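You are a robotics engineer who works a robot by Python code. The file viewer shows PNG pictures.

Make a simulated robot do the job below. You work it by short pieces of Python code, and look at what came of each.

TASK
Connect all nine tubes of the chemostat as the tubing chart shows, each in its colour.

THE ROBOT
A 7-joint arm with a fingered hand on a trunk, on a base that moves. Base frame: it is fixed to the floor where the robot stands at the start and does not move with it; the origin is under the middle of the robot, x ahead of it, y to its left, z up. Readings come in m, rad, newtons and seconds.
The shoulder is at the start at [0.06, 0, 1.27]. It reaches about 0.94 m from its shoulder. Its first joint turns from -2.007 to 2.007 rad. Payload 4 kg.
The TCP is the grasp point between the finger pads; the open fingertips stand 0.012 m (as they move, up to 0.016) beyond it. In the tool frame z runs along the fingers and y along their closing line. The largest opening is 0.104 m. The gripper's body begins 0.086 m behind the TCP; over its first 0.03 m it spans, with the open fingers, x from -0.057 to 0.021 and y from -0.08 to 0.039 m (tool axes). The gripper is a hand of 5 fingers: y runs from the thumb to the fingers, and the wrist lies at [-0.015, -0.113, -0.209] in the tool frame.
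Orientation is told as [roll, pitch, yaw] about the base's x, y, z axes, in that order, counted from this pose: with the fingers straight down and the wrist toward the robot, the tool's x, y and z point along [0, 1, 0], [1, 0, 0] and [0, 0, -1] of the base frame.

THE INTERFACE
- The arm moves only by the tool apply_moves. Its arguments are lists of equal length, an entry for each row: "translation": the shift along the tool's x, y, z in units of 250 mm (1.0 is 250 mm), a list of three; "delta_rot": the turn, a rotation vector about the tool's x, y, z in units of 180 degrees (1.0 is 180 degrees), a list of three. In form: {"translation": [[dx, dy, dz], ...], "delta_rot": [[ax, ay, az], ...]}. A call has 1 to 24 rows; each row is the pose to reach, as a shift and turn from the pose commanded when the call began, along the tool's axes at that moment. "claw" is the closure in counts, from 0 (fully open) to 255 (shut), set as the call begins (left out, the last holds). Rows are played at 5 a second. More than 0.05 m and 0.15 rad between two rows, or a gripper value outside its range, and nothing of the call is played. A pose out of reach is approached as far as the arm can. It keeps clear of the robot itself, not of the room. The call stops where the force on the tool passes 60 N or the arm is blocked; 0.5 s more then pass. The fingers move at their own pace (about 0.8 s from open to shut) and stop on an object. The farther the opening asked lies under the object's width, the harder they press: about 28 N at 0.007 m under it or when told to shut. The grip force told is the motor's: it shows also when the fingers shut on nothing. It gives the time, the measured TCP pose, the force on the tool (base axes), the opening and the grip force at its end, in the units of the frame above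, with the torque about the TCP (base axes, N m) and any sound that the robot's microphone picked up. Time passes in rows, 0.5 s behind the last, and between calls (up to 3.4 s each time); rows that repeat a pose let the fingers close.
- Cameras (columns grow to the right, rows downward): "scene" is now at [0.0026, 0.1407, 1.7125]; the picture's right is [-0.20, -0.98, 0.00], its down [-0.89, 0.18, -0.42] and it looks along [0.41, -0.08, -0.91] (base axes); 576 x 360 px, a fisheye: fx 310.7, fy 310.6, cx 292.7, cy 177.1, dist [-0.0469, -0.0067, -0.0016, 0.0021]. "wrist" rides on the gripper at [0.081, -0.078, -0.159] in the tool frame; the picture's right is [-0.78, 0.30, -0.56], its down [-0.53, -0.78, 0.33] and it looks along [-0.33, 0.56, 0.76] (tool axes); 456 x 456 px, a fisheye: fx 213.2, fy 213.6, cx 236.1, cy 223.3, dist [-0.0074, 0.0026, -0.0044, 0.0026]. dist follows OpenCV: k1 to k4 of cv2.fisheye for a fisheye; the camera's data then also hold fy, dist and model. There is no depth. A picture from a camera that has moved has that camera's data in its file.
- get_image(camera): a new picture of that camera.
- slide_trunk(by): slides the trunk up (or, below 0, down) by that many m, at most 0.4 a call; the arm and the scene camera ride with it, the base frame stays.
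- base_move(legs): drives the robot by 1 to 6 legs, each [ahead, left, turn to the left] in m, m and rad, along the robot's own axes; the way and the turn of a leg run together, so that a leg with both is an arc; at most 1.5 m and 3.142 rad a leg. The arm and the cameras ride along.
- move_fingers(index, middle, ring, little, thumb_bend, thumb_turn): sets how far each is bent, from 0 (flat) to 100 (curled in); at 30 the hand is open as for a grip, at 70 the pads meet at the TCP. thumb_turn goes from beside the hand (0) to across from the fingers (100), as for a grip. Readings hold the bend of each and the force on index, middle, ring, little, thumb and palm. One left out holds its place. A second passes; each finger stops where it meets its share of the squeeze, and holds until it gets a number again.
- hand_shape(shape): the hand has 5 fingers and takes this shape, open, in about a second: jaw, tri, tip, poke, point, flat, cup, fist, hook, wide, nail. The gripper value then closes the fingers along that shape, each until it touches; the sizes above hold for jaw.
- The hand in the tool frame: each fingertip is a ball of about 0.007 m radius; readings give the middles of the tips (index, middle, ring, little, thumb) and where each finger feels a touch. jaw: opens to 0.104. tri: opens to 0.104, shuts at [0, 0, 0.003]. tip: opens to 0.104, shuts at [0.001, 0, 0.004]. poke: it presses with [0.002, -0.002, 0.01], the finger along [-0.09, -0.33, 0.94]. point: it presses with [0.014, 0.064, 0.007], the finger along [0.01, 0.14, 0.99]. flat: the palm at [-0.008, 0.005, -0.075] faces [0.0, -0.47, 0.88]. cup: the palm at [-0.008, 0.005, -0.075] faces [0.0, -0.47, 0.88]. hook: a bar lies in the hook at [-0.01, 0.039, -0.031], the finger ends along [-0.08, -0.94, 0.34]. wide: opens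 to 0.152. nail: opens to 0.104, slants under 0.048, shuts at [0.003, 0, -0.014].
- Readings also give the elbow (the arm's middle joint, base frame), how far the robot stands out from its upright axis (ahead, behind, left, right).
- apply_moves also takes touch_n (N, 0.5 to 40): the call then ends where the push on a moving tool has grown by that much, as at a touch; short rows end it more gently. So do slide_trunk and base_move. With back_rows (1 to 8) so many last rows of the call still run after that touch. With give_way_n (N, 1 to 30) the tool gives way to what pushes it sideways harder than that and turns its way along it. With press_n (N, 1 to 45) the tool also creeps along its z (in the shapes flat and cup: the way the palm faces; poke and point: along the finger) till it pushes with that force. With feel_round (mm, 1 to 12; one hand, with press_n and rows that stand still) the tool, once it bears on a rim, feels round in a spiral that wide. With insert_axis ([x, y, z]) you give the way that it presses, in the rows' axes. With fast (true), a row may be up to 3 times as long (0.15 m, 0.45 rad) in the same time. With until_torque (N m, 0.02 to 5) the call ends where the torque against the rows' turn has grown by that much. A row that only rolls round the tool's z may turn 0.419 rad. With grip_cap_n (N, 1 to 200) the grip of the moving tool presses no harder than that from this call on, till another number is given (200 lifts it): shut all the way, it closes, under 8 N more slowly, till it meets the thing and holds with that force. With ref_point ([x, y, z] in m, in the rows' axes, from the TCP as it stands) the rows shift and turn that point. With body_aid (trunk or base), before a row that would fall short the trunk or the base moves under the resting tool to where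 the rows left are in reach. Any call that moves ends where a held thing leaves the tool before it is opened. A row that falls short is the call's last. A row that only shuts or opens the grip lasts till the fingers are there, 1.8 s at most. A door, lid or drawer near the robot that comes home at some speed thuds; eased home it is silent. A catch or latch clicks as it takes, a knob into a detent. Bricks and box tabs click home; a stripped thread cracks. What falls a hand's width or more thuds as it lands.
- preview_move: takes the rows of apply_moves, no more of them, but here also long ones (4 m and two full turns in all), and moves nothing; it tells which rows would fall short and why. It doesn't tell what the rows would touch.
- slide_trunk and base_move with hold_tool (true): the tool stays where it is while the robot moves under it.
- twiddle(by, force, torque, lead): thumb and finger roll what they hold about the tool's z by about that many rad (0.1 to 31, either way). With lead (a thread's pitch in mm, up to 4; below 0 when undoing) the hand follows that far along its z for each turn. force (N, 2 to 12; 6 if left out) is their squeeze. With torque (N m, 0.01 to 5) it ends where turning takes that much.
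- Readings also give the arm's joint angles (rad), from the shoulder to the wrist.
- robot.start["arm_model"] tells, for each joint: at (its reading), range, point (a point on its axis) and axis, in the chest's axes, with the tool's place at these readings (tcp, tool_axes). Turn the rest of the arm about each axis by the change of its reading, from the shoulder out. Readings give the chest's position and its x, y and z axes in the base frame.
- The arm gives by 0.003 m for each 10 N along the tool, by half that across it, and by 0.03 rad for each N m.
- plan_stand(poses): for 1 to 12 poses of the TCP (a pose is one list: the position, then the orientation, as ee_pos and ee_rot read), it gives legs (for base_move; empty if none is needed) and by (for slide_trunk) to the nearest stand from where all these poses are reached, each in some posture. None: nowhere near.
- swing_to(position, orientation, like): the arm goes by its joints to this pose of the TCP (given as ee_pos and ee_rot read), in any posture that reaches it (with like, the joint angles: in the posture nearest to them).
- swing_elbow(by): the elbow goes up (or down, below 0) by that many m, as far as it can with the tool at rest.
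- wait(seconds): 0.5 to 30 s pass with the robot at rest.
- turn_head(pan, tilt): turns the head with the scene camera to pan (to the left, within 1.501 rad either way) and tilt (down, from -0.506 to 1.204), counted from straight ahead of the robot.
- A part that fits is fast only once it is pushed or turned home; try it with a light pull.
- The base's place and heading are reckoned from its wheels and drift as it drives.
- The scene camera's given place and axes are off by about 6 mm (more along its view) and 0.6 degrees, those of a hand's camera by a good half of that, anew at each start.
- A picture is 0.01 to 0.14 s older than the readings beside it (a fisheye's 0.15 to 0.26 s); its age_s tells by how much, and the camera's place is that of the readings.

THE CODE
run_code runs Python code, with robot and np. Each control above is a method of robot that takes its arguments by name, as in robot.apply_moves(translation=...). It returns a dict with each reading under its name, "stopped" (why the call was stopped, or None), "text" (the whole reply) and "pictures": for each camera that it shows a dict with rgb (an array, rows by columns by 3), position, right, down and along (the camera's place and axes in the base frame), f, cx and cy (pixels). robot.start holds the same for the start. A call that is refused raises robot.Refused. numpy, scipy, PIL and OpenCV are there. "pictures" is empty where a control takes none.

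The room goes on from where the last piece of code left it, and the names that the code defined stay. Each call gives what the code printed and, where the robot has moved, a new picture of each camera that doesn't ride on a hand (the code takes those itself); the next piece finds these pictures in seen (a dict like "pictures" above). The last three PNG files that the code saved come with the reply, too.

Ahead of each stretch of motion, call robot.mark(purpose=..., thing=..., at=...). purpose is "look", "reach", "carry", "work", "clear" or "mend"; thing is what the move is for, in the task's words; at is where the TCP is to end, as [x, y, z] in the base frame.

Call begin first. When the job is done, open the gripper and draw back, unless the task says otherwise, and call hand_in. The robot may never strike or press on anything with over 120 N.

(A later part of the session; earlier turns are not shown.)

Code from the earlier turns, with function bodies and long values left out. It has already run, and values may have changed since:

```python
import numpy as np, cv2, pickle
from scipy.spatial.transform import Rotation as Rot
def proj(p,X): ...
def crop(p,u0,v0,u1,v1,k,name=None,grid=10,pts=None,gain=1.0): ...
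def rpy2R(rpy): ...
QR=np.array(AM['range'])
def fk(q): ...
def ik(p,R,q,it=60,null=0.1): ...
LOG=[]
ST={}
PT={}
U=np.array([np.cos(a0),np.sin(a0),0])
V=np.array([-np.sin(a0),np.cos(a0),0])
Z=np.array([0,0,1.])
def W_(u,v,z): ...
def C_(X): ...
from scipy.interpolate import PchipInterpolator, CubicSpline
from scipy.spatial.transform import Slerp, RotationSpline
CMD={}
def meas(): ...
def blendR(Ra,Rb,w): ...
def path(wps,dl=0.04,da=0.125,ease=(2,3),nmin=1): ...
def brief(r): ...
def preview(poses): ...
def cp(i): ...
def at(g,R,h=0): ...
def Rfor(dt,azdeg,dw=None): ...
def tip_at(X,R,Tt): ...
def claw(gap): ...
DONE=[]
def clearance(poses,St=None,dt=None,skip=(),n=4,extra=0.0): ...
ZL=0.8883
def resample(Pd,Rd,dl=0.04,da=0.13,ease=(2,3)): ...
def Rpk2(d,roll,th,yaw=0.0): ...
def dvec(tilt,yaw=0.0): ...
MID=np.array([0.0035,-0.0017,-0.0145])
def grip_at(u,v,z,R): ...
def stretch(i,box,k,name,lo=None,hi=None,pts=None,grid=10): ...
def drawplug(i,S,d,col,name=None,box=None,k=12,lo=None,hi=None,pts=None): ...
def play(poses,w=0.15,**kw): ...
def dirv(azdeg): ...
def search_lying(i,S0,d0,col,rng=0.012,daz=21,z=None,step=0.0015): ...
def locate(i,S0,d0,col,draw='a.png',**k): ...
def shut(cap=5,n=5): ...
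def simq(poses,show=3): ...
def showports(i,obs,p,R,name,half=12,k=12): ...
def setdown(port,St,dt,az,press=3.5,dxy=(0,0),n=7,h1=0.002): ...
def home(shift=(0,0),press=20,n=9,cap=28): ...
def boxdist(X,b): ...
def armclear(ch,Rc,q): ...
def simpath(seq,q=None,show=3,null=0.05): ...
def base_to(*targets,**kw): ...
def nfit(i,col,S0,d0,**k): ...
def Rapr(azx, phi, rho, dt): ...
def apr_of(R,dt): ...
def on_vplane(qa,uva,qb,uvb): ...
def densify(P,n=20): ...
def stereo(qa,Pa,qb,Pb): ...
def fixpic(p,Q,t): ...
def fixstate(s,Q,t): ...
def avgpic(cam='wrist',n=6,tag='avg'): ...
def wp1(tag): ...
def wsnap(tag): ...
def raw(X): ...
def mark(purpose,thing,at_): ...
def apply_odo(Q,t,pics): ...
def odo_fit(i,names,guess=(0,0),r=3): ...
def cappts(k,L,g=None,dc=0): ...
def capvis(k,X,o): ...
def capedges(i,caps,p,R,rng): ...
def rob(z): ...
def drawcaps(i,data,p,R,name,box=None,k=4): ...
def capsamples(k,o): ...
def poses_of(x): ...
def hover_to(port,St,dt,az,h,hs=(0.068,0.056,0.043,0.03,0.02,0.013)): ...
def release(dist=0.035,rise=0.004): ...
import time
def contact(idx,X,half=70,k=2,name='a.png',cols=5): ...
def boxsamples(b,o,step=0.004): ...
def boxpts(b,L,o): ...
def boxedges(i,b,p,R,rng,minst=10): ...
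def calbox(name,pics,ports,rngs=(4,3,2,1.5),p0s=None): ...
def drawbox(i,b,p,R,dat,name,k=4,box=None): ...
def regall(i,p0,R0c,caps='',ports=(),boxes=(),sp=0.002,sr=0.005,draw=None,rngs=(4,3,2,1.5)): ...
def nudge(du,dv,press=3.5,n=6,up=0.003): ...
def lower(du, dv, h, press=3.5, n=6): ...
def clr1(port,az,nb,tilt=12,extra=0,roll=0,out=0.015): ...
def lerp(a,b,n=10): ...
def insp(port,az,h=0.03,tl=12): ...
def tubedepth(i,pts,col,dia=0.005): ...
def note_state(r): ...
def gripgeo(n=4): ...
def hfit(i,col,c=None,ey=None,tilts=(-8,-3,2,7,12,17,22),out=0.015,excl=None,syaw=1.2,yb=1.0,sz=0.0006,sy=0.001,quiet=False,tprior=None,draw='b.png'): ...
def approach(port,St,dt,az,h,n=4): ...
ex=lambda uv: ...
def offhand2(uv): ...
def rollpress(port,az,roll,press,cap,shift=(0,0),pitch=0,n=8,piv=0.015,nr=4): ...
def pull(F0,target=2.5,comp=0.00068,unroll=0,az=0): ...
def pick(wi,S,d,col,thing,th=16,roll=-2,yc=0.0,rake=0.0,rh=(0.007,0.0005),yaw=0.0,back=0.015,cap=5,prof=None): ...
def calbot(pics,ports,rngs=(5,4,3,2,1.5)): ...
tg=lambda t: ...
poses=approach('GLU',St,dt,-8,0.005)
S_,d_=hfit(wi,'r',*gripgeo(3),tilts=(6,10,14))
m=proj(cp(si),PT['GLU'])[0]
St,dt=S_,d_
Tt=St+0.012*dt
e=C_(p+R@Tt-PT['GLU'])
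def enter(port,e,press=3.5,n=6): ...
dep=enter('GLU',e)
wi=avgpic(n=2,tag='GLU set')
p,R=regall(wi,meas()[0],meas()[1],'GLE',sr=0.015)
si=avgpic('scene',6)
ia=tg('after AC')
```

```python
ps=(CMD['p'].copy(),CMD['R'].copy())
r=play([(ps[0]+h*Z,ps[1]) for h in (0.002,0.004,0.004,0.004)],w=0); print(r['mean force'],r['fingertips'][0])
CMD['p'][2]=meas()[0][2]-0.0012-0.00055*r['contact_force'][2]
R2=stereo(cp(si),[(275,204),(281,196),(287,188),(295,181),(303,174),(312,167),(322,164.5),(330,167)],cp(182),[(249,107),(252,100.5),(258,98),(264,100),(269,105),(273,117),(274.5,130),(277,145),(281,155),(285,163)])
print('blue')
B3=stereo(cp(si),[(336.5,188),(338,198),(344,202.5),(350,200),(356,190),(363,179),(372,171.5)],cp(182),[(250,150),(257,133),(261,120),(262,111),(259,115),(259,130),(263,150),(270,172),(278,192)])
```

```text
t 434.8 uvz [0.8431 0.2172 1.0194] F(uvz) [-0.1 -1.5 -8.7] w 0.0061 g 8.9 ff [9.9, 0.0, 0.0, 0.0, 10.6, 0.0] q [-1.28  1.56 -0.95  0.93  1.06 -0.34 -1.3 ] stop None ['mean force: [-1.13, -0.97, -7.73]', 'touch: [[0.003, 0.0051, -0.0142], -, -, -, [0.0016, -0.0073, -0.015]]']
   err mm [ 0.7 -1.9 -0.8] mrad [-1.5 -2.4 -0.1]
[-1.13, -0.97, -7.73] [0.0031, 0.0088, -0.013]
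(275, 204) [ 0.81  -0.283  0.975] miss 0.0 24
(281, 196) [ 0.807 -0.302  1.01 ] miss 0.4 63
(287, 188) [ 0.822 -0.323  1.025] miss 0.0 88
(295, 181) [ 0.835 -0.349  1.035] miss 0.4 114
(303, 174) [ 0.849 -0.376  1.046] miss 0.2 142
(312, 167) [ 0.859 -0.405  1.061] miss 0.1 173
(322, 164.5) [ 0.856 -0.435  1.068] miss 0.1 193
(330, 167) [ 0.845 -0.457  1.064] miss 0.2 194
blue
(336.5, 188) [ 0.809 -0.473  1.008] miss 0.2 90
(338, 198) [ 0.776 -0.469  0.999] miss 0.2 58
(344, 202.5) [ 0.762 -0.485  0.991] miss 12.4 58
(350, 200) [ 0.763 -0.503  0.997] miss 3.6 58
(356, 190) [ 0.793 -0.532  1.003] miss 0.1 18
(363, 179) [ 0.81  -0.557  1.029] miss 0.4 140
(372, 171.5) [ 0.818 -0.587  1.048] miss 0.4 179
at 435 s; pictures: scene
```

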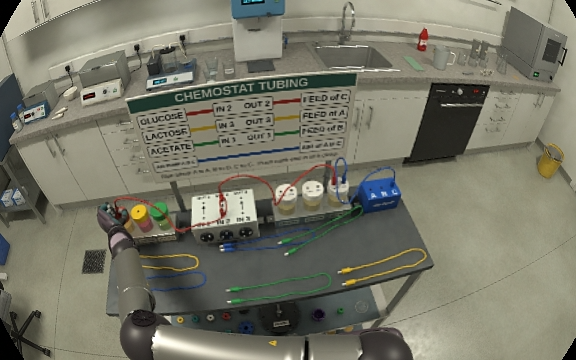

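```python
S=W_(0.627,0.246,ZL); d=dirv(90)
Rp=Rpk2(d,-2,17); g=S-0.015*d; hov=at(g-0.002*U,Rp,0.028)
def letgo(thing,gap=0.019,drop=0.003):
    mark('clear',thing,CMD['p']-0.04*CMD['R'][:,2]); R0c=CMD['R'].copy(); p0=CMD['p'].copy()
    play([(p0-0.7*drop*Z,R0c),(p0-drop*Z,R0c)],claw=claw(gap),w=0); return CMD['p'].copy(),R0c
p0,R0c=letgo('red tube at GLUCOSE')
wps=[(p0-0.035*R0c[:,2]+0.006*Z,R0c),grip_at(0.71,0.228,1.02,blendR(R0c,Rp,0.3)),grip_at(0.635,0.231,0.965,blendR(R0c,Rp,0.9)),hov]
poses=path(wps,dl=0.035,da=0.135,ease=(2,2)); print(len(poses)); cl=clearance(poses[1:]); r=preview(poses)
mark('reach','blue tube, front plug',at(g,Rp)[0])
r=play(poses,w=0.8)
wi=avgpic(n=3,tag='hover b1b')
S,d=locate(wi,S,d,'b',rng=0.012,daz=18)
crop(cp(wi),0,0,456,456,2.2,'w.png',grid=50,gain=1.1)
Sn,dn=locate(wi,W_(0.666,0.244,ZL),d,'b',rng=0.008,daz=9,draw=None)
```

```text
t 435.8 uvz [0.8432 0.2181 1.021 ] F(uvz) [ 0.1 -0.   0.8] w 0.0236 g 0.0 ff [0.0, 0.0, 0.1, 0.0, 0.0, 0.0] q [-1.28  1.56 -0.95  0.92  1.08 -0.33 -1.31] stop None []
   err mm [ 0.8 -1.   1. ] mrad [ 0.4 -1.9  1.9]
19
clearance: ['plug GLU/itip row0 21mm', 'bG/ttip row0 25mm', 'table/itip row17 27mm', 'bL/tprox row0 38mm']
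19 rows; every row is in reach
fingertips at the last pose, as now bent (base frame): [[0.519, 0.457, 0.916], [0.506, 0.428, 0.949], [0.51, 0.41, 0.952], [0.514, 0.397, 0.954], [0.483, 0.441, 0.915]]
t 440.8 uvz [0.6277 0.2323 0.9009] F(uvz) [ 0.2 -0.4  0.4] w 0.0199 g 0.1 ff [0.0, 0.0, 0.0, 0.0, 0.0, 0.0] q [-1.29  1.25 -0.35  1.18  2.37 -0.34 -1.09] stop None []
   err mm [ 1.3 -0.6 -0.8] mrad [-1.5 -0.7  6.6]
search score 1.24
lying S [0.6265 0.2441 0.8881] az 86.6 el -1.0 cost 0.47
search score 1.21
lying S [0.6641 0.2476 0.8882] az 85.8 el -0.3 cost 0.45
at 441 s; pictures: scene, a.png, w.png
```

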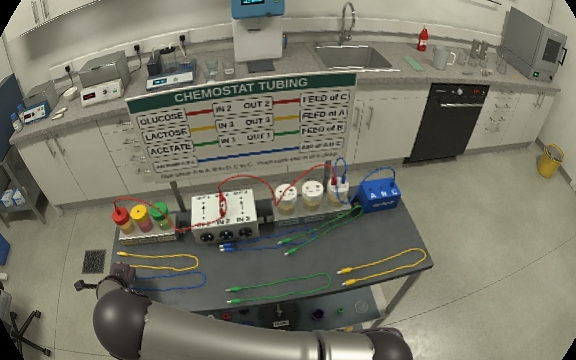

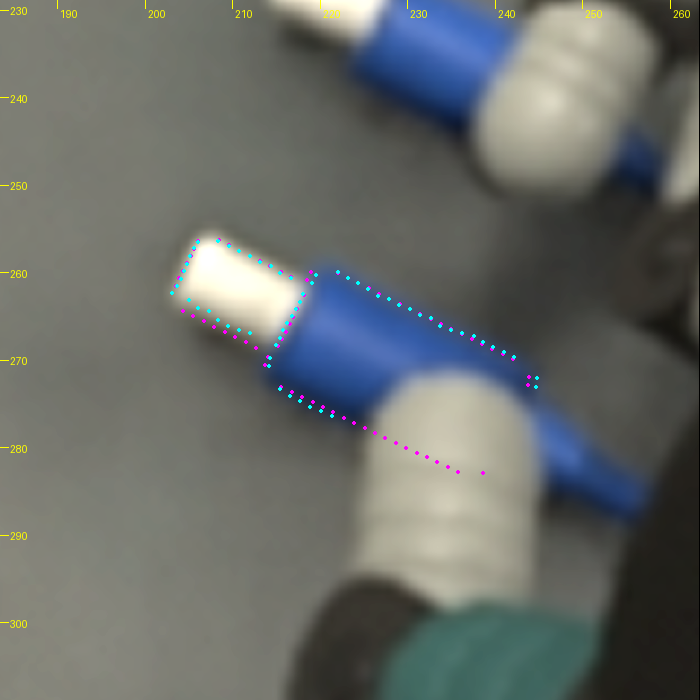

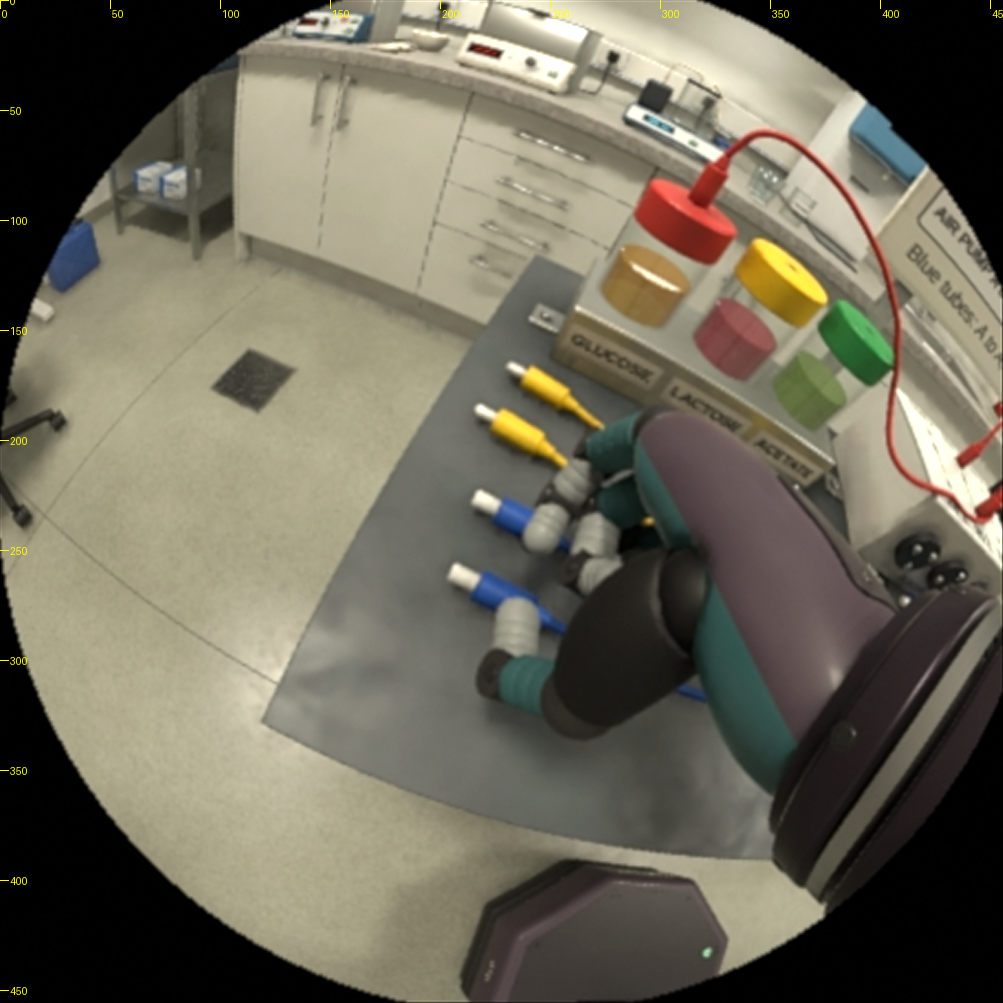

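```python
res=pick(wi,S,d,'b','blue tube, front plug',th=17,roll=-2.5,yc=-0.0028,rake=0.0045,rh=(0.008,0.001),back=0.016)
if res: wi,St,dt=res
print(QR.T)
def carry2(port,St,dt,az,via,h=0.04,dl=0.04,da=0.135):
    # via: (s,u,v,z,azx,phi,rho); the plug's heading and pitch along the way
    Tt=St+0.012*dt; Ri=Rfor(dt,az); goal=tip_at(PT[port]+h*Z,Ri,Tt); a=apr_of(CMD['R'],dt); a0_=a[0]%360
    K=np.array([np.r_[C_(CMD['p']),a0_,a[1],a[2]]]+[w[1:] for w in via]+[np.r_[C_(goal[0]),180+az,90,0]])
    s=np.linspace(0,1,300); P=PchipInterpolator([0]+[w[0] for w in via]+[1],K)(s)
    Rd=Rot.from_matrix([Rapr(*x[3:],dt) for x in P])
    print('start',np.round(a,1),'end mismatch',np.degrees(Rot.from_matrix(Rd[-1].as_matrix()@Ri.T).magnitude()).round(2),np.degrees(Rot.from_matrix(Rd[0].as_matrix()@CMD['R'].T).magnitude()).round(2))
    return resample(P[:,0:1]*U+P[:,1:2]*V+P[:,2:3]*Z,Rd,dl,da)
dt_=dvec(16,-3); St_=MID+0.015*dt_
via=[(0.06,0.617,0.228,0.90,92,2,2),(0.2,0.575,0.13,0.94,130,5,0),(0.36,0.565,-0.06,0.96,168,10,0),(0.55,0.585,-0.32,0.97,178,25,0),(0.7,0.64,-0.47,1.01,175,50,0),(0.86,0.76,-0.42,1.075,166,80,0)]
poses=carry2('AB',St_,dt_,-18,via,dl=0.045,da=0.14)
print(len(poses)); cl=clearance(poses[3:],St,dt,n=4); simq(poses,3); r=preview(poses)
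```

```text
t 443.7 uvz [0.6187 0.2295 0.874 ] F(uvz) [0.4 0.1 2.5] w 0.02 g 0.1 ff [0.0, 0.0, 0.1, 0.0, 1.6, 0.1] q [-1.33  1.32 -0.37  1.14  2.38 -0.38 -0.99] stop stopped in row 10: the force on the tool changed by as much as was asked; the commanded pose now lies on the row's line, as far along as the tool got ['touch: [-, -, -, -, [-0.0026, -0.0185, -0.0077]]', "stopped in row 10: the force on the tool changed by as much as was asked; the commanded pose now lies on the row's line, as far along as the tool got"]
pinch centre off goal mm [-1.  -0.7 -0.2] [None, None, None, None, [-0.0026, -0.0185, -0.0077]]
t 446.2 uvz [0.6195 0.2292 0.873 ] F(uvz) [-0.4 -0.4  2.8] w 0.0098 g 4.7 ff [4.9, 0.1, 0.1, 0.1, 5.9, 0.0] q [-1.33  1.32 -0.37  1.14  2.38 -0.38 -0.99] stop None ['mean force: [-0.39, 0.27, 3.47]', 'touch: [[0.0044, 0.0065, -0.0132], -, -, -, [0.0017, -0.0095, -0.0129]]']
[0.004, 0.0099, -0.0134] [0.0032, -0.013, -0.0164] [[0.0044, 0.0065, -0.0132], None, None, None, [0.0017, -0.0095, -0.0129]]
contact middle [  3.1  -1.5 -13. ]
  start 17: tilt 18.5 yaw -3.3 out 14.3 tip [28.1 -3.  -4.3] prior [ 1.2 -0.7 -0.  -0.2] score 0.81
  start 21: tilt 20.4 yaw -2.4 out 14.2 tip [27.8 -2.7 -3.6] prior [ 1.1 -1.   0.4  0.5] score 0.85
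best tilt 18.5 yaw -3.3 tip [28.1 -3.  -4.3] score 0.81
[[-1.9548 -0.3142 -2.5656  0.0349 -2.8623 -2.0071 -3.002 ]
 [ 1.9548  2.7053  2.5656  2.6529  2.8623  2.0071  3.002 ]]
start [89.7 -0.9  3.4] end mismatch 0.0 0.0
29
clearance: ['plug FC/tprox row25 31mm', 'vB/plugtip row25 40mm', 'table/plug row0 49mm', 'plug AC/tprox row25 49mm']
0 [-1.28  1.28 -0.28  1.14  2.31 -0.43 -1.02] e 0.0000 elbow [ 0.35 -0.03  1.33]
3 [-1.23  1.06 -0.27  1.47  1.99 -0.14 -1.08] e 0.0000 elbow [ 0.35 -0.06  1.4 ]
6 [-1.46  1.07 -0.74  1.74  2.1   0.51 -1.37] e 0.0000 elbow [ 0.29 -0.04  1.4 ]
9 [-1.31  1.01 -0.81  1.94  2.01  0.91 -1.89] e 0.0000 elbow [ 0.33 -0.06  1.42]
12 [-1.09  0.97 -0.89  2.12  1.85  1.18 -2.36] e 0.0000 elbow [ 0.39 -0.09  1.43]
15 [-0.78  1.   -0.97  2.21  1.72  1.36 -2.81] e 0.0000 elbow [ 0.46 -0.14  1.42]
17 [-0.55  1.08 -1.06  2.2   1.69  1.52 -3.  ] e 0.0292 elbow [ 0.52 -0.18  1.4 ]
18 [-0.53  1.3  -1.24  2.17  1.81  1.8  -3.  ] e 0.0569 elbow [ 0.55 -0.18  1.32]
19 [-0.46  1.56 -1.41  2.14  2.01  2.01 -3.  ] e 0.0822 elbow [ 0.57 -0.19  1.24]
20 [-0.35  1.58 -1.43  2.11  2.11  2.01 -3.  ] e 0.1224 elbow [ 0.58 -0.23  1.23]
21 [-0.34  1.62 -1.45  2.13  2.28  2.01 -3.  ] e 0.1393 elbow [ 0.58 -0.23  1.22]
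22 [-0.4   1.64 -1.46  2.16  2.48  2.01 -3.  ] e 0.1206 elbow [ 0.58 -0.21  1.21]
23 [-0.5   1.66 -1.46  2.18  2.67  2.01 -3.  ] e 0.0706 elbow [ 0.56 -0.18  1.2 ]
24 [-0.6   1.67 -1.45  2.18  2.85  2.   -3.  ] e 0.0001 elbow [ 0.54 -0.15  1.2 ]
25 [-0.65  1.62 -1.37  2.12  2.86  1.83 -3.  ] e 0.0635 elbow [ 0.53 -0.14  1.21]
26 [-0.66  1.61 -1.33  2.05  2.86  1.71 -3.  ] e 0.1131 elbow [ 0.53 -0.13  1.22]
27 [-0.65  1.62 -1.31  2.    2.86  1.64 -3.  ] e 0.1359 elbow [ 0.53 -0.13  1.22]
28 [-0.65  1.62 -1.31  1.97  2.86  1.61 -3.  ] e 0.1417 elbow [ 0.53 -0.14  1.22]
24 rows; every row is in reach
fingertips at the last pose, as now bent (base frame): [[0.927, -0.069, 1.07], [0.891, -0.086, 1.094], [0.889, -0.089, 1.111], [0.886, -0.091, 1.124], [0.926, -0.093, 1.071]]
at 446 s; pictures: scene, b.png
```

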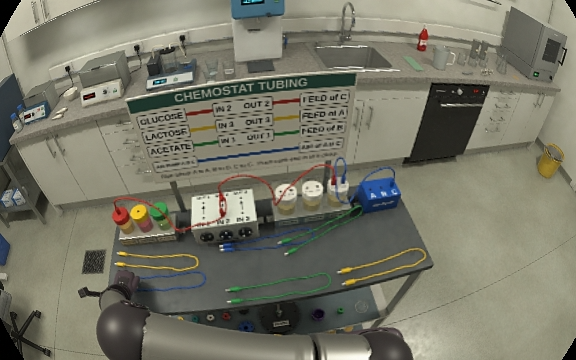

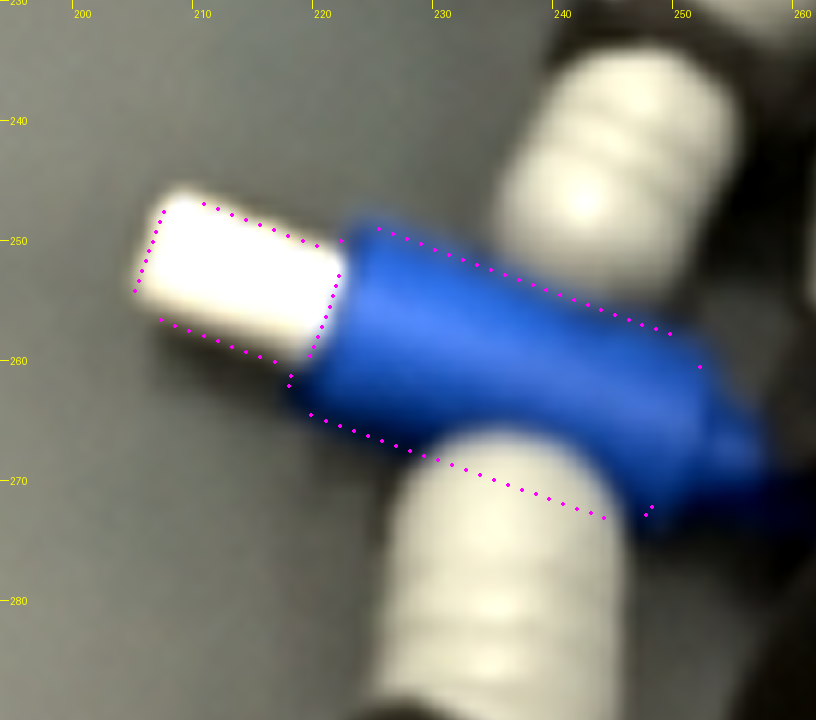

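```python
print(r.keys())
def simok(poses,null=0.05,q=None):
    ch=np.array(ST['chest position']); Rc=np.array(ST['chest axes']).T; q=np.array(ST['joint angles']) if q is None else q; Q=[];E=[]
    for p,R in poses:
        q,e,P=ik(Rc.T@(p-ch),Rc.T@R,q,it=25,null=null); Q.append(q); E.append(e)
    Q=np.array(Q); return 'e %.4f q6max %.2f step %.2f margin %.2f end %s'%(max(E),Q[:,5].max(),np.abs(np.diff(Q,axis=0)).max(),np.minimum(Q-QR[:,0],QR[:,1]-Q).min(),np.round(Q[-1],2))
cands={
'A':[(0.06,0.617,0.228,0.90,90,2,2),(0.2,0.60,0.11,0.95,100,12,0),(0.36,0.585,-0.08,0.97,125,22,0),(0.55,0.59,-0.32,0.98,160,35,0),(0.7,0.64,-0.47,1.01,172,55,0),(0.86,0.76,-0.42,1.075,166,82,0)],
'B':[(0.06,0.617,0.228,0.90,90,4,2),(0.2,0.59,0.12,0.96,110,25,0),(0.36,0.58,-0.08,0.98,150,35,0),(0.55,0.59,-0.32,0.99,175,45,0),(0.7,0.64,-0.47,1.02,175,60,0),(0.86,0.76,-0.42,1.075,166,82,0)],
'C':[(0.06,0.617,0.228,0.90,90,2,0),(0.2,0.59,0.12,0.96,115,10,-15),(0.36,0.58,-0.08,0.98,155,20,-20),(0.55,0.59,-0.32,0.99,175,35,-10),(0.7,0.64,-0.47,1.02,175,55,0),(0.86,0.76,-0.42,1.075,166,82,0)],
'D':[(0.06,0.617,0.228,0.90,90,2,4),(0.2,0.59,0.12,0.96,115,10,20),(0.36,0.58,-0.08,0.98,150,20,25),(0.55,0.59,-0.32,0.99,170,35,15),(0.7,0.64,-0.47,1.02,172,55,5),(0.86,0.76,-0.42,1.075,166,82,0)]}
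for k,via in cands.items():
    poses=carry2('AB',St_,dt_,-18,via,dl=0.045,da=0.14); print(k,len(poses))
    for nl in (0,0.05,0.15): print('   ',simok(poses,nl))
```

```text
dict_keys(['stopped', 'text', 'every row is in reach', 'fingertips at the last pose, as now bent (base frame)', 'pictures'])
start [89.7 -0.9  3.4] end mismatch 0.0 0.0
A 25
    e 0.1527 q6max 2.01 step 0.29 margin 0.00 end [-0.65  1.62 -1.31  1.97  2.86  1.61 -3.  ]
    e 0.0000 q6max -0.22 step 0.59 margin 0.22 end [ 0.53  0.87  0.24  1.94 -0.78 -1.   -1.25]
    e 0.0000 q6max -0.35 step 0.36 margin 0.22 end [ 0.64  0.89  0.36  1.94 -0.79 -0.95 -1.32]
start [89.7 -0.9  3.4] end mismatch 0.0 0.0
B 27
    e 0.2185 q6max 2.01 step 0.42 margin 0.00 end [-0.65  1.62 -1.31  1.97  2.86  1.61 -3.  ]
    e 0.0000 q6max -0.34 step 0.49 margin 0.20 end [ 0.47  0.86  0.16  1.94 -0.76 -1.04 -1.21]
    e 0.0000 q6max -0.48 step 0.35 margin 0.20 end [ 0.65  0.9   0.38  1.94 -0.8  -0.93 -1.33]
start [89.7 -0.9  3.4] end mismatch 0.0 0.0
C 27
    e 0.1771 q6max 2.01 step 0.61 margin 0.00 end [-0.65  1.62 -1.31  1.97  2.86  1.61 -3.  ]
    e 0.0000 q6max 0.35 step 0.45 margin 0.28 end [ 1.24  1.46  1.19  1.94 -0.52 -0.4  -2.34]
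    e 0.0000 q6max 0.36 step 0.37 margin 0.26 end [ 1.12  1.24  0.99  1.94 -0.74 -0.55 -1.89]
start [89.7 -0.9  3.4] end mismatch 0.0 0.0
D 27
    e 0.1906 q6max 2.01 step 0.43 margin 0.00 end [-0.65  1.62 -1.31  1.97  2.86  1.61 -3.  ]
    e 0.1900 q6max 2.01 step 0.46 margin 0.00 end [-0.65  1.62 -1.31  1.97  2.86  1.61 -3.  ]
    e 0.0000 q6max -0.38 step 0.47 margin 0.33 end [ 0.24  0.85 -0.1   1.94 -0.71 -1.15 -1.06]
at 446 s; pictures: none, as the robot has not moved
```

```python
import io, contextlib
def simQ(poses,null,q=None,it=12):
    ch=np.array(ST['chest position']); Rc=np.array(ST['chest axes']).T; q=np.array(ST['joint angles']) if q is None else q; Q=[q];E=[]
    for p,R in poses:
        q,e,P=ik(Rc.T@(p-ch),Rc.T@R,q,it=it,null=null); Q.append(q); E.append(e)
    return np.array(Q),max(E)
rng=np.random.default_rng(0); out=[]; t0=time.time()
while time.time()-t0<50:
    a1,a2,a3=np.sort(rng.uniform([85,100,140],[130,170,178])); p1,p2,p3=np.sort(rng.uniform([0,0,10],[25,35,50])); r1,r2,r3=rng.uniform([0,-10,-15],[35,45,30]); u1,u2=rng.uniform([0.58,0.57],[0.66,0.66])
    via=[(0.06,0.62,0.228,0.90,90,2,r1*0.3),(0.2,u1,0.12,0.96,a1,p1,r1),(0.36,u2,-0.08,0.98,a2,p2,r2),(0.55,0.60,-0.32,0.99,a3,p3,r3),(0.7,0.64,-0.47,1.02,172,58,r3*0.3),(0.86,0.76,-0.42,1.075,166,82,0)]
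    with contextlib.redirect_stdout(io.StringIO()): poses=carry2('AB',St_,dt_,-18,via,dl=0.045,da=0.14)
    Q,e=simQ(poses,0,it=6)
    if e<0.002: out.append((Q[1:,5].max()+0.3*np.abs(np.diff(Q,axis=0)).max()-0.2*min(0.3,np.minimum(Q-QR[:,0],QR[:,1]-Q).min()),len(poses),np.round([a1,a2,a3,p1,p2,p3,r1,r2,r3,u1*100,u2*100]),np.round(Q[-1],2),via,Q))
out.sort(key=lambda x:x[0]); print(len(out))
for o in out[:12]: print('%.2f'%o[0],o[1],o[2],o[3])
if out: print(np.round(out[0][5][::2],2))
```

```text
1
0.32 28 [ 96. 102. 160.   6.  28.  46.  20.  -0.   3.  60.  62.] [ 0.12  0.87 -0.25  1.94 -0.67 -1.22 -0.98]
[[-1.33  1.32 -0.37  1.14  2.38 -0.38 -0.99]
 [-1.4   1.25 -0.44  1.22  2.34 -0.43 -0.98]
 [-1.8   1.31 -0.91  1.64  2.16 -0.12 -0.56]
 [-1.86  1.29 -1.06  1.87  2.04  0.14 -0.56]
 [-1.29  0.8  -0.46  1.93  1.81 -0.28 -1.01]
 [-1.3   0.76 -0.6   2.09  1.55 -0.19 -0.96]
 [-0.91  0.62 -0.31  2.29  0.59 -0.44 -0.49]
 [-0.58  0.59 -0.2   2.43  0.01 -0.65 -0.42]
 [-0.27  0.6  -0.23  2.49 -0.57 -0.83 -0.44]
 [ 0.02  0.65 -0.38  2.44 -1.12 -1.03 -0.51]
 [ 0.22  0.7  -0.5   2.28 -1.45 -1.19 -0.52]
 [ 0.28  0.7  -0.48  2.19 -1.39 -1.27 -0.64]
 [ 0.18  0.69 -0.35  2.2  -1.01 -1.24 -0.85]
 [ 0.13  0.81 -0.27  2.03 -0.75 -1.24 -0.97]
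 [ 0.12  0.87 -0.25  1.94 -0.67 -1.22 -0.98]]
at 446 s; pictures: none, as the robot has not moved
```

```python
ch=np.array(ST['chest position']); Rc=np.array(ST['chest axes']).T
def selfmotion(q,p,R,dq3,n=20):
    q=np.array(q,float); out=[]
    for k in range(n):
        pp,RR,P,Ax=fk(q); J=np.vstack([np.cross(Ax,pp-P).T,Ax.T]); v=np.linalg.svd(J)[2][-1]; q=q+v/v[2]*dq3/n
        q,e,P=ik(Rc.T@(p-ch),Rc.T@R,q,it=4,null=0); out.append((q.copy(),C_(ch+Rc@P[3])))
    return out
sm_=selfmotion(ST['joint angles'],CMD['p'],CMD['R'],1.0,20)
for q,e in sm_[1::3]: print(np.round(q,2),np.round(e,3))
for j in (6,9,13):
    for k,via in cands.items():
        with contextlib.redirect_stdout(io.StringIO()): poses=carry2('AB',St_,dt_,-18,via,dl=0.045,da=0.14)
        print(np.round(sm_[j][0][2],2),k,simok(poses,0,sm_[j][0]))
```

```text
[-1.27  1.31 -0.27  1.14  2.2  -0.42 -0.88] [ 0.35  -0.025  1.321]
[-1.19  1.3  -0.12  1.14  1.98 -0.49 -0.79] [ 0.377 -0.036  1.326]
[-1.1   1.29  0.03  1.14  1.81 -0.57 -0.74] [ 0.404 -0.048  1.328]
[-1.02  1.3   0.19  1.14  1.66 -0.65 -0.72] [ 0.429 -0.06   1.325]
[-0.93  1.32  0.34  1.14  1.53 -0.73 -0.71] [ 0.453 -0.074  1.317]
[-0.85  1.36  0.49  1.14  1.4  -0.82 -0.73] [ 0.476 -0.089  1.306]
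[-0.78  1.4   0.64  1.14  1.28 -0.9  -0.75] [ 0.497 -0.104  1.29 ]
-0.02 A e 0.0000 q6max -0.30 step 0.39 margin 0.22 end [ 0.6   0.88  0.32  1.94 -0.79 -0.97 -1.29]
-0.02 B e 0.0000 q6max -0.40 step 0.41 margin 0.20 end [ 0.54  0.87  0.24  1.94 -0.78 -1.   -1.25]
-0.02 C e 0.1771 q6max 2.01 step 0.66 margin 0.00 end [-0.65  1.62 -1.31  1.97  2.86  1.61 -3.  ]
-0.02 D e 0.0000 q6max -0.44 step 0.43 margin 0.33 end [-0.21  1.   -0.65  1.94 -0.54 -1.38 -0.74]
0.14 A e 0.0000 q6max -0.40 step 0.36 margin 0.22 end [ 0.75  0.94  0.5   1.94 -0.81 -0.87 -1.41]
0.14 B e 0.0000 q6max -0.47 step 0.36 margin 0.20 end [ 0.67  0.9   0.41  1.94 -0.8  -0.92 -1.35]
0.14 C e 0.0000 q6max 0.36 step 0.43 margin 0.00 end [ 1.31  1.7   1.35  1.94 -0.06 -0.33 -3.  ]
0.14 D e 0.0000 q6max -0.58 step 0.34 margin 0.33 end [-0.09  0.93 -0.49  1.94 -0.6  -1.32 -0.84]
0.34 A e 0.0000 q6max -0.28 step 0.46 margin 0.22 end [ 1.02  1.12  0.84  1.94 -0.8  -0.66 -1.7 ]
0.34 B e 0.0000 q6max -0.42 step 0.35 margin 0.20 end [ 0.93  1.04  0.72  1.94 -0.81 -0.74 -1.58]
0.34 C e 0.0000 q6max 0.37 step 0.37 margin 0.00 end [ 1.31  1.7   1.35  1.94 -0.06 -0.33 -3.  ]
0.34 D e 0.0000 q6max -0.73 step 0.30 margin 0.33 end [ 0.11  0.87 -0.26  1.94 -0.67 -1.22 -0.98]
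at 446 s; pictures: none, as the robot has not moved
```

```python
mark('carry','blue tube to AIR of B',insp('AB',-18,-0.012)[0])
p0,R0c=CMD['p'].copy(),CMD['R'].copy()
r=play([(p0+h*Z,R0c) for h in (0.006,0.015,0.024)],claw=255,grip_cap_n=13,w=0)
r=note_state(robot.swing_elbow(by=0.02)); brief(r)
via=[(0.16,0.59,0.12,0.95,115,10,18),(0.33,0.58,-0.08,0.975,150,20,22),(0.53,0.59,-0.32,0.985,170,33,14),(0.69,0.64,-0.48,1.02,172,55,5),(0.86,0.76,-0.42,1.075,166,82,0)]
poses=carry2('AB',St_,dt_,-18,via,dl=0.046,da=0.145,h=0.036); print(len(poses))
for nl in (0,0.05): print(simok(poses,nl))
cl=clearance(poses[1:],St,dt,n=4)
```

```text
t 447.4 uvz [0.6185 0.2291 0.8953] F(uvz) [-0.3 -0.3  0.4] w 0.0076 g 6.0 ff [4.6, 0.1, 0.0, 0.0, 4.5, 0.0] q [-1.32  1.26 -0.35  1.18  2.36 -0.4  -1.01] stop None ['touch: [[0.0031, 0.0063, -0.0119], -, -, -, [0.003, -0.0086, -0.0127]]']
   err mm [-1.3 -1.3 -0.5] mrad [-3.7 -0.6 -3.8]
t 448.2 uvz [0.6196 0.2294 0.8958] F(uvz) [-0.7 -0.5 -0.4] w 0.0076 g 5.7 ff [4.5, 0.0, 0.0, 0.0, 4.5, 0.1] q [-1.26  1.25 -0.25  1.18  2.19 -0.44 -0.92] stop None ['touch: [[0.0032, 0.0049, -0.0122], -, -, -, [0.0022, -0.0086, -0.0126]]']
start [89.7 -0.9  3.4] end mismatch 0.0 0.0
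26
e 0.1951 q6max 2.01 step 0.51 margin 0.00 end [-0.65  1.62 -1.3   1.97  2.86  1.61 -3.  ]
e 0.0000 q6max -0.19 step 0.74 margin 0.33 end [ 0.02  0.91 -0.36  1.94 -0.64 -1.27 -0.92]
clearance: ['plug FC/tprox row24 27mm', 'table/plug row0 36mm', 'vB/plugtip row24 36mm', 'plug AC/tprox row24 47mm']
at 448 s; pictures: scene
```

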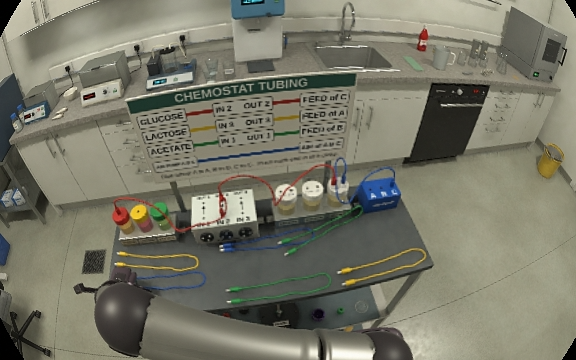

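```python
def stof(i): s=LOG[i]['st']; return np.array(s['ee_pos']),rpy2R(s['ee_rot']),np.array(s['joint angles'])
def ik2(p,R,q,Wt,null,pw,it=3):
    q=np.array(q,float); mid=QR.mean(1); half=(QR[:,1]-QR[:,0])/2
    for k in range(it):
        pp,RR,P,Ax=fk(q); e=np.r_[p-pp,0.3*Rot.from_matrix(R@RR.T).as_rotvec()]; J=np.vstack([np.cross(Ax,pp-P).T,0.3*Ax.T])
        Ji=(Wt[:,None]*J.T)@np.linalg.inv((J*Wt)@J.T+1e-5*np.eye(6)); g=-((q-mid)/half)**pw/half
        dq=Ji@e+(np.eye(7)-Ji@J)@g*(null if k==0 else 0); n=np.abs(dq).max()
        if n>0.4: dq*=0.4/n
        q=np.clip(q+dq,QR[:,0],QR[:,1])
    return q
def interp_path(K,n):
    P=np.array([k[0] for k in K]); Rs=Rot.from_matrix([k[1] for k in K]); s=np.linspace(0,1,len(K)); t=np.linspace(0,1,n+1)[1:]
    return list(zip(PchipInterpolator(s,P)(t),Slerp(s,Rs)(t).as_matrix()))
moves=[]
for a,b_,mid,n in [('PC home3','hover r1b',(0.63,-0.15,1.03),28),('shut red tube, front plug','IN2 high',(0.61,0.02,1.02),22),('IN2 home','hover r1a',(0.69,-0.04,1.03),20),('shut r1a','GLU high',(0.67,0.14,1.03),20),('GLU set','hover b1b',(0.69,0.228,1.01),19),('shut r1a','GLU high',(0.67,0.14,1.03),20)][:5]:
    A_,B_=stof(tg(a)),stof(tg(b_)); moves.append((A_[2],B_[2],interp_path([A_[:2],(W_(*mid),blendR(A_[1],B_[1],0.5)),B_[:2]],n)))
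print('real',[np.round(m[1][2],2) for m in moves])
for Wt,null,pw in [(np.ones(7),0,1),(np.ones(7),0.05,1),(np.ones(7),0.1,5),(np.ones(7),0.3,5),(np.array([.3,.3,.5,.5,1,1,1]),0,1),(np.array([.3,1,1,1,1,1,1]),0,1),(np.array([.1,.1,.3,.3,1,1,1]),0,1)]:
    o=[]
    for q0,q1,ps in moves:
        q=q0
        for p,R in ps: q=ik2(Rc.T@(p-ch),Rc.T@R,q,Wt,null,pw)
        o.append(round(q[2],2))
    print(Wt,null,pw,o)
```

```text
real [np.float64(0.6), np.float64(-0.69), np.float64(0.22), np.float64(-0.87), np.float64(-0.35)]
[1. 1. 1. 1. 1. 1. 1.] 0 1 [np.float64(0.83), np.float64(-0.29), np.float64(0.16), np.float64(-1.13), np.float64(-0.31)]
[1. 1. 1. 1. 1. 1. 1.] 0.05 1 [np.float64(0.81), np.float64(-0.27), np.float64(0.19), np.float64(-1.13), np.float64(-0.19)]
[1. 1. 1. 1. 1. 1. 1.] 0.1 5 [np.float64(0.86), np.float64(-0.28), np.float64(0.16), np.float64(-1.13), np.float64(-0.26)]
[1. 1. 1. 1. 1. 1. 1.] 0.3 5 [np.float64(0.89), np.float64(-0.28), np.float64(0.17), np.float64(-1.11), np.float64(-0.18)]
[0.3 0.3 0.5 0.5 1.  1.  1. ] 0 1 [np.float64(0.93), np.float64(-0.21), np.float64(0.01), np.float64(-0.44), np.float64(-0.45)]
[0.3 1.  1.  1.  1.  1.  1. ] 0 1 [np.float64(1.43), np.float64(-0.47), np.float64(0.17), np.float64(-0.78), np.float64(-0.32)]
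[0.1 0.1 0.3 0.3 1.  1.  1. ] 0 1 [np.float64(1.04), np.float64(-0.24), np.float64(-0.09), np.float64(-0.06), np.float64(-0.55)]
at 448 s; pictures: none, as the robot has not moved
```

```python
def sim2(poses,Wt=np.ones(7),null=0,q=None):
    ch=np.array(ST['chest position']); Rc=np.array(ST['chest axes']).T; q=np.array(ST['joint angles']) if q is None else q; Q=[q]; em=0
    for p,R in poses:
        q=ik2(Rc.T@(p-ch),Rc.T@R,q,Wt,null,1); Q.append(q)
    pp,RR=fk(q)[:2]; return np.array(Q),np.linalg.norm(pp-Rc.T@(p-ch))
def mkvia(x):
    a1,a2,a3,p1,p2,p3,r1,r2,r3,u1,u2,v1,z1,z2=x
    return [(0.16,u1,v1,z1,a1,p1,r1),(0.33,u2,-0.08,z2,a2,p2,r2),(0.53,0.60,-0.32,max(z2,0.985),a3,p3,r3),(0.69,0.64,-0.48,1.02,172,max(p3+8,55),r3*0.3),(0.86,0.76,-0.42,1.075,166,82,0)]
lo=np.array([75,90,140,-5,0,10,-10,-10,-15,0.53,0.55,0.06,0.93,0.96]); hi=np.array([135,170,178,45,55,65,45,45,30,0.68,0.68,0.19,1.03,1.03])
def score(x):
    with contextlib.redirect_stdout(io.StringIO()): poses=carry2('AB',St_,dt_,-18,mkvia(x),dl=0.046,da=0.145,h=0.036)
    sc=-9
    for Wt in (np.ones(7),np.array([.3,1,1,1,1,1,1])):
        Q,e=sim2(poses,Wt); sc=max(sc,Q[1:,5].max()+0.3*np.abs(np.diff(Q,axis=0)).max()-0.3*min(0.3,np.minimum(Q-QR[:,0],QR[:,1]-Q).min())+10*e+0.012*(len(poses)-26))
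        if sc>1: break
    return sc,len(poses),Q
out=[]; t0=time.time()
while time.time()-t0<40:
    x=rng.uniform(lo,hi); x[:3]=np.sort(x[:3]); x[3:6]=np.sort(x[3:6]); out.append((*score(x),x))
out.sort(key=lambda o:o[0]); print(len(out))
for o in out[:12]: print('%.2f'%o[0],o[1],np.round(o[3],2),np.round(o[2][-1],2))
```

```text
374
-0.38 26 [ 98.78 113.77 176.66  14.06  41.78  51.51  -2.    17.63 -13.96   0.63   0.64   0.19   0.99   1.02] [-0.35  1.12 -0.83  1.94 -0.44 -1.47 -0.59]
-0.37 28 [ 87.27 131.01 168.82  31.37  40.76  43.89   7.21  20.4    0.25   0.62   0.55   0.14   0.97   1.03] [-0.39  1.17 -0.89  1.94 -0.4  -1.49 -0.53]
-0.36 30 [ 78.   107.94 176.06  36.82  42.3   44.62  10.02  35.25 -13.05   0.55   0.63   0.18   1.     1.  ] [-0.48  1.29 -1.02  1.94 -0.31 -1.54 -0.4 ]
-0.36 27 [ 75.6  110.21 143.51  17.32  46.65  62.6   -3.54   0.63  -2.47   0.56   0.64   0.11   1.     0.99] [-0.47  1.27 -1.01  1.94 -0.32 -1.54 -0.41]
-0.35 29 [ 90.43 100.65 155.07  26.47  27.77  51.11  -9.65  24.76  20.08   0.63   0.57   0.17   1.01   1.02] [-0.38  1.16 -0.87  1.94 -0.41 -1.49 -0.55]
-0.35 28 [ 94.81 124.43 160.56  27.09  32.24  53.85   0.52  34.37  19.86   0.59   0.57   0.15   1.01   0.98] [-0.41  1.19 -0.92  1.94 -0.38 -1.51 -0.51]
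-0.35 30 [ 91.71 110.01 176.98  36.62  38.97  64.53  31.62  44.39 -14.15   0.59   0.59   0.17   1.03   0.98] [-0.66  2.29 -1.76  1.94  0.42 -1.48  0.62]
-0.34 29 [ 79.76 111.22 168.57   3.66  38.79  53.07  16.8   44.82   4.93   0.6    0.58   0.1    1.03   0.97] [-0.35  2.68 -2.32  1.94  0.64 -1.27  1.  ]
-0.34 31 [ 82.23 113.36 162.75  35.61  35.8   43.7   -1.43  38.24 -12.83   0.55   0.67   0.12   0.99   0.96] [-0.51  1.34 -1.07  1.94 -0.27 -1.56 -0.34]
-0.34 30 [ 77.36 127.61 150.57  34.35  38.08  41.79  38.66  31.59 -10.11   0.66   0.68   0.07   0.99   1.01] [-0.45  1.24 -0.97  1.94 -0.35 -1.53 -0.45]
-0.33 29 [ 95.7  122.47 157.17  26.19  44.15  52.69  -7.83  38.07   9.98   0.64   0.66   0.14   1.03   1.03] [-0.43  1.21 -0.94  1.94 -0.37 -1.51 -0.49]
-0.32 28 [ 87.2  113.5  163.08  16.62  41.06  42.8    9.82  30.64  28.51   0.61   0.65   0.15   1.03   0.97] [-0.36  1.13 -0.84  1.94 -0.43 -1.47 -0.58]
at 448 s; pictures: none, as the robot has not moved
```

```python
x=np.array([95,120,166,20,42,50,5,20,2,0.61,0.59,0.15,0.985,1.01])
sc,n_,Q=score(x); print(sc,n_); print(np.round(Q[::3],2))
poses=carry2('AB',St_,dt_,-18,mkvia(x),dl=0.048,da=0.146,h=0.036); print(len(poses)); cl=clearance(poses[1:],St,dt,n=4)
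if sc<-0.25 and cl>0.015:
    k=len(poses)-24 if len(poses)>24 else 0
    if k: k=max(k,4); r=play(poses[:k],w=0)
    r=play(poses[k:],w=0.7)
    wi=avgpic(n=4,tag='AB high')
    c_,e_=gripgeo(2); print(c_)
    St,dt=hfit(wi,'b',c_,e_,tilts=(-4,2,8,14,20))
    crop(cp(wi),0,0,456,456,2.2,'w.png',grid=50,gain=1.1)
    p,R=regall(wi,CMD['p'],CMD['R'],'ABC',(),draw='a.png',rngs=(5,4,3,2,1.5))
    print('tip-port',C_(p+R@(St+0.012*dt)-PT['AB'])*1000,C_(R@dt))
```

```text
-0.3933643716459097 25
[[-1.26  1.25 -0.25  1.18  2.19 -0.44 -0.92]
 [-1.21  1.05 -0.14  1.28  2.25 -0.68 -1.28]
 [-1.33  0.83 -0.27  1.75  1.84 -0.62 -1.18]
 [-1.39  0.73 -0.46  2.29  0.75 -0.69 -0.41]
 [-1.09  0.79 -0.79  2.55 -0.4  -1.1  -0.07]
 [-0.7   1.17 -1.17  2.46 -0.96 -1.72 -0.18]
 [-0.26  1.38 -1.29  2.18 -1.06 -2.01 -0.32]
 [-0.45  1.18 -1.12  2.19 -0.67 -1.77 -0.38]
 [-0.46  1.24 -0.99  1.97 -0.36 -1.56 -0.44]]
start [89.7 -0.9  3.4] end mismatch 0.0 0.0
24
clearance: ['plug FC/tprox row22 27mm', 'vB/plugtip row22 36mm', 'plug AC/tprox row22 47mm', 'vC/plugtip row22 48mm']
t 454.1 uvz [ 0.8443 -0.4217  1.0655] F(uvz) [-0.4 -0.5 -0.2] w 0.0064 g 5.7 ff [5.3, 0.0, 0.0, 0.0, 5.3, 0.0] q [-0.19  0.99 -0.62  1.95 -0.54 -1.39 -0.76] stop None ['touch: [[0.0036, 0.0047, -0.0107], -, -, -, [0.004, -0.0065, -0.0119]]']
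   err mm [-1.6 -0.1  0.2] mrad [ 2.6  0.7 -1. ]
[ 0.0033 -0.0014 -0.0119]
  start -4: tilt 9.9 yaw -1.1 out 13.5 tip [28.4 -3.1 -6.5] prior [-0.   0.4  0.2  0. ] score 0.60
  start 2: tilt 9.8 yaw -1.0 out 13.6 tip [28.4 -3.1 -6.6] prior [-0.   0.4  0.3  0. ] score 0.63
  start 8: tilt 9.8 yaw -1.1 out 13.5 tip [28.4 -3.1 -6.6] prior [-0.   0.4  0.2  0. ] score 0.59
  start 14: tilt 9.9 yaw -1.1 out 13.6 tip [28.4 -3.1 -6.6] prior [-0.   0.4  0.2  0. ] score 0.61
  start 20: tilt 9.9 yaw -1.1 out 13.6 tip [28.4 -3.1 -6.5] prior [-0.   0.4  0.3  0. ] score 0.61
best tilt 9.8 yaw -1.1 tip [28.4 -3.1 -6.6] score 0.59
regall shift [-1.4 -1.9 -1.3] mrad [1.4 0.9 0.7] sd [0.2  0.11 0.08] cost 0.46 n 124 {}
tip-port [-1.8197 -2.1228 35.6618] [-0.0913  0.0695 -0.9934]
at 455 s; pictures: scene, b.png, w.png, a.png
```

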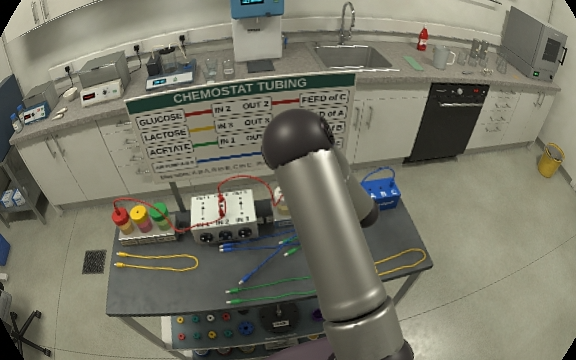

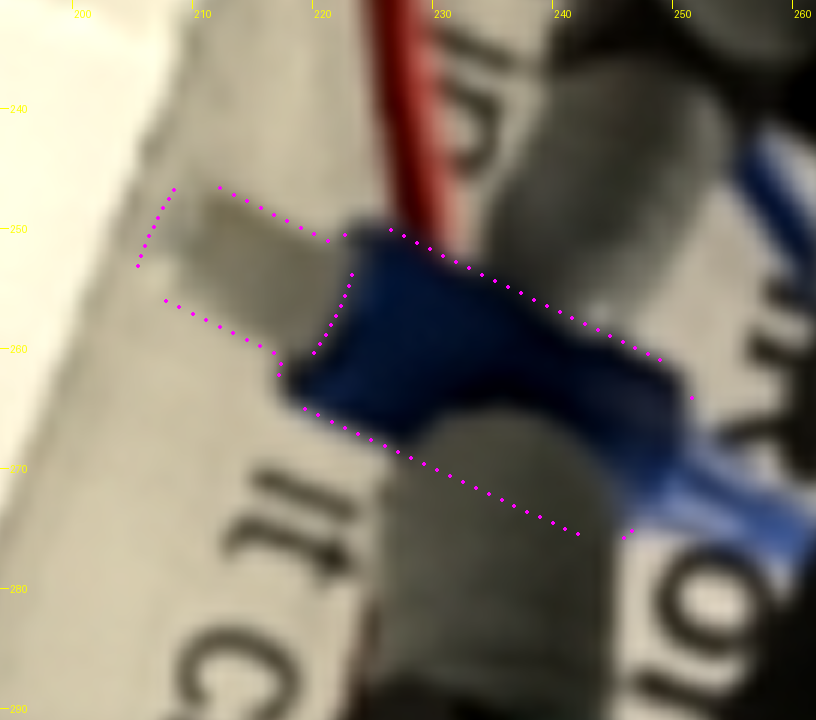

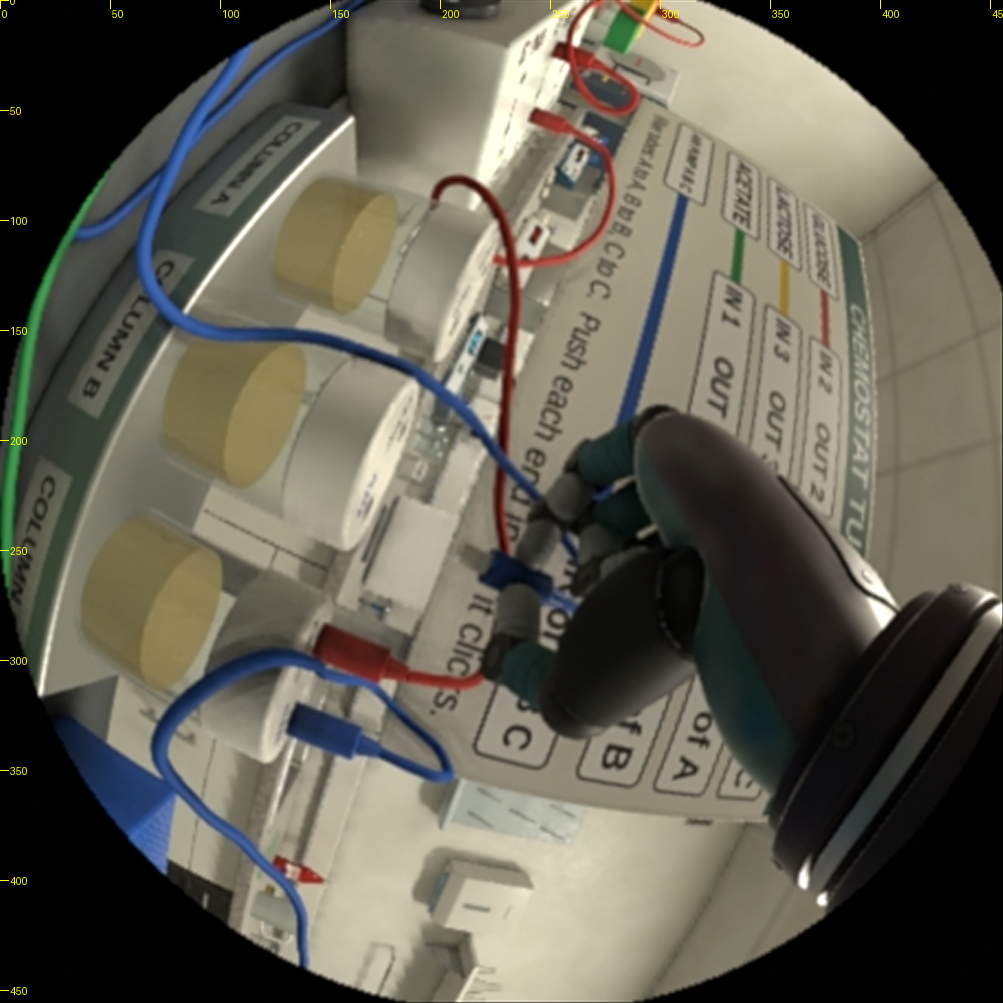

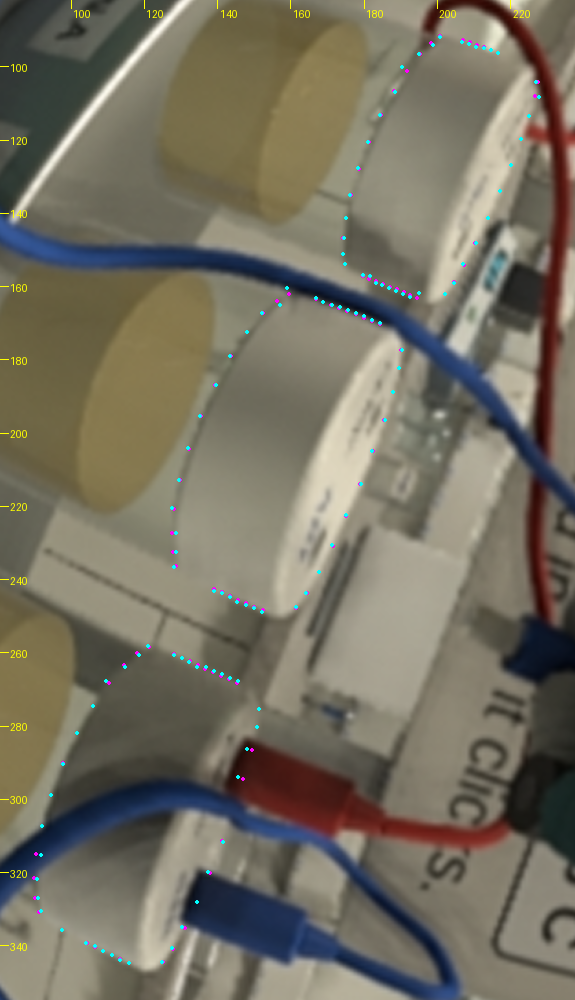

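```python
CMD['p']=p.copy(); CMD['R']=blendR(CMD['R'],R,0.7)
Tt=St+0.012*dt; AZ=-18
poses=approach('AB',St,dt,AZ,0.005); clearance(poses+[tip_at(PT['AB']-0.012*Z,poses[-1][1],Tt)],n=3)
mark('work','blue tube into AIR of B',poses[-1][0]-0.017*Z)
r=play(poses,w=0)
wi=avgpic(n=4,tag='AB near')
p,R=regall(wi,CMD['p'],CMD['R'],'ABC')
print(gripgeo(2))
S_,d_=hfit(wi,'b',*gripgeo(2),tilts=(3,7,11),out=0.0135); print('tip-port',C_(p+R@(S_+0.012*d_)-PT['AB'])*1000,C_(R@d_))
crop(cp(wi),100,100,340,360,4,'w.png',grid=50,gain=1.1)
```

```text
clearance: ['vB/itip row5 7mm', 'vC/tprox row5 10mm', 'plug FC/tprox row2 14mm']
t 455.9 uvz [ 0.8428 -0.4181  1.0366] F(uvz) [-0.1 -0.4  0.2] w 0.0064 g 5.7 ff [4.9, 0.0, 0.1, 0.1, 5.1, 0.0] q [-0.18  1.12 -0.58  1.93 -0.42 -1.5  -0.91] stop None ['touch: [[0.0035, 0.0052, -0.0132], -, -, -, [0.0034, -0.007, -0.012]]']
   err mm [0.1 1.5 1.8] mrad [ 3.2  3.2 -4.7]
regall shift [-0.2  0.3 -0.4] mrad [ 1.1 -0.   4.1] sd [0.3  0.2  0.25] cost 0.63 n 68 {}
(array([ 0.0036, -0.0009, -0.012 ]), array([0.0384, 0.9975, 0.0597]))
  start 3: tilt 10.4 yaw -0.6 out 13.1 tip [28.3 -3.  -6.6] prior [-0.6  0.4  1.   0. ] score 0.69
  start 7: tilt 11.1 yaw -0.3 out 13.0 tip [28.2 -2.8 -6.2] prior [-0.6  0.5  1.3  0. ] score 0.68
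  start 11: tilt 10.5 yaw -0.5 out 13.1 tip [28.3 -2.9 -6.5] prior [-0.6  0.4  1.1  0. ] score 0.69
best tilt 11.1 yaw -0.3 tip [28.2 -2.8 -6.2] score 0.68
tip-port [0.2359 0.4223 4.7742] [ 0.0243  0.0079 -0.9997]
at 456 s; pictures: scene, b.png, w.png
```

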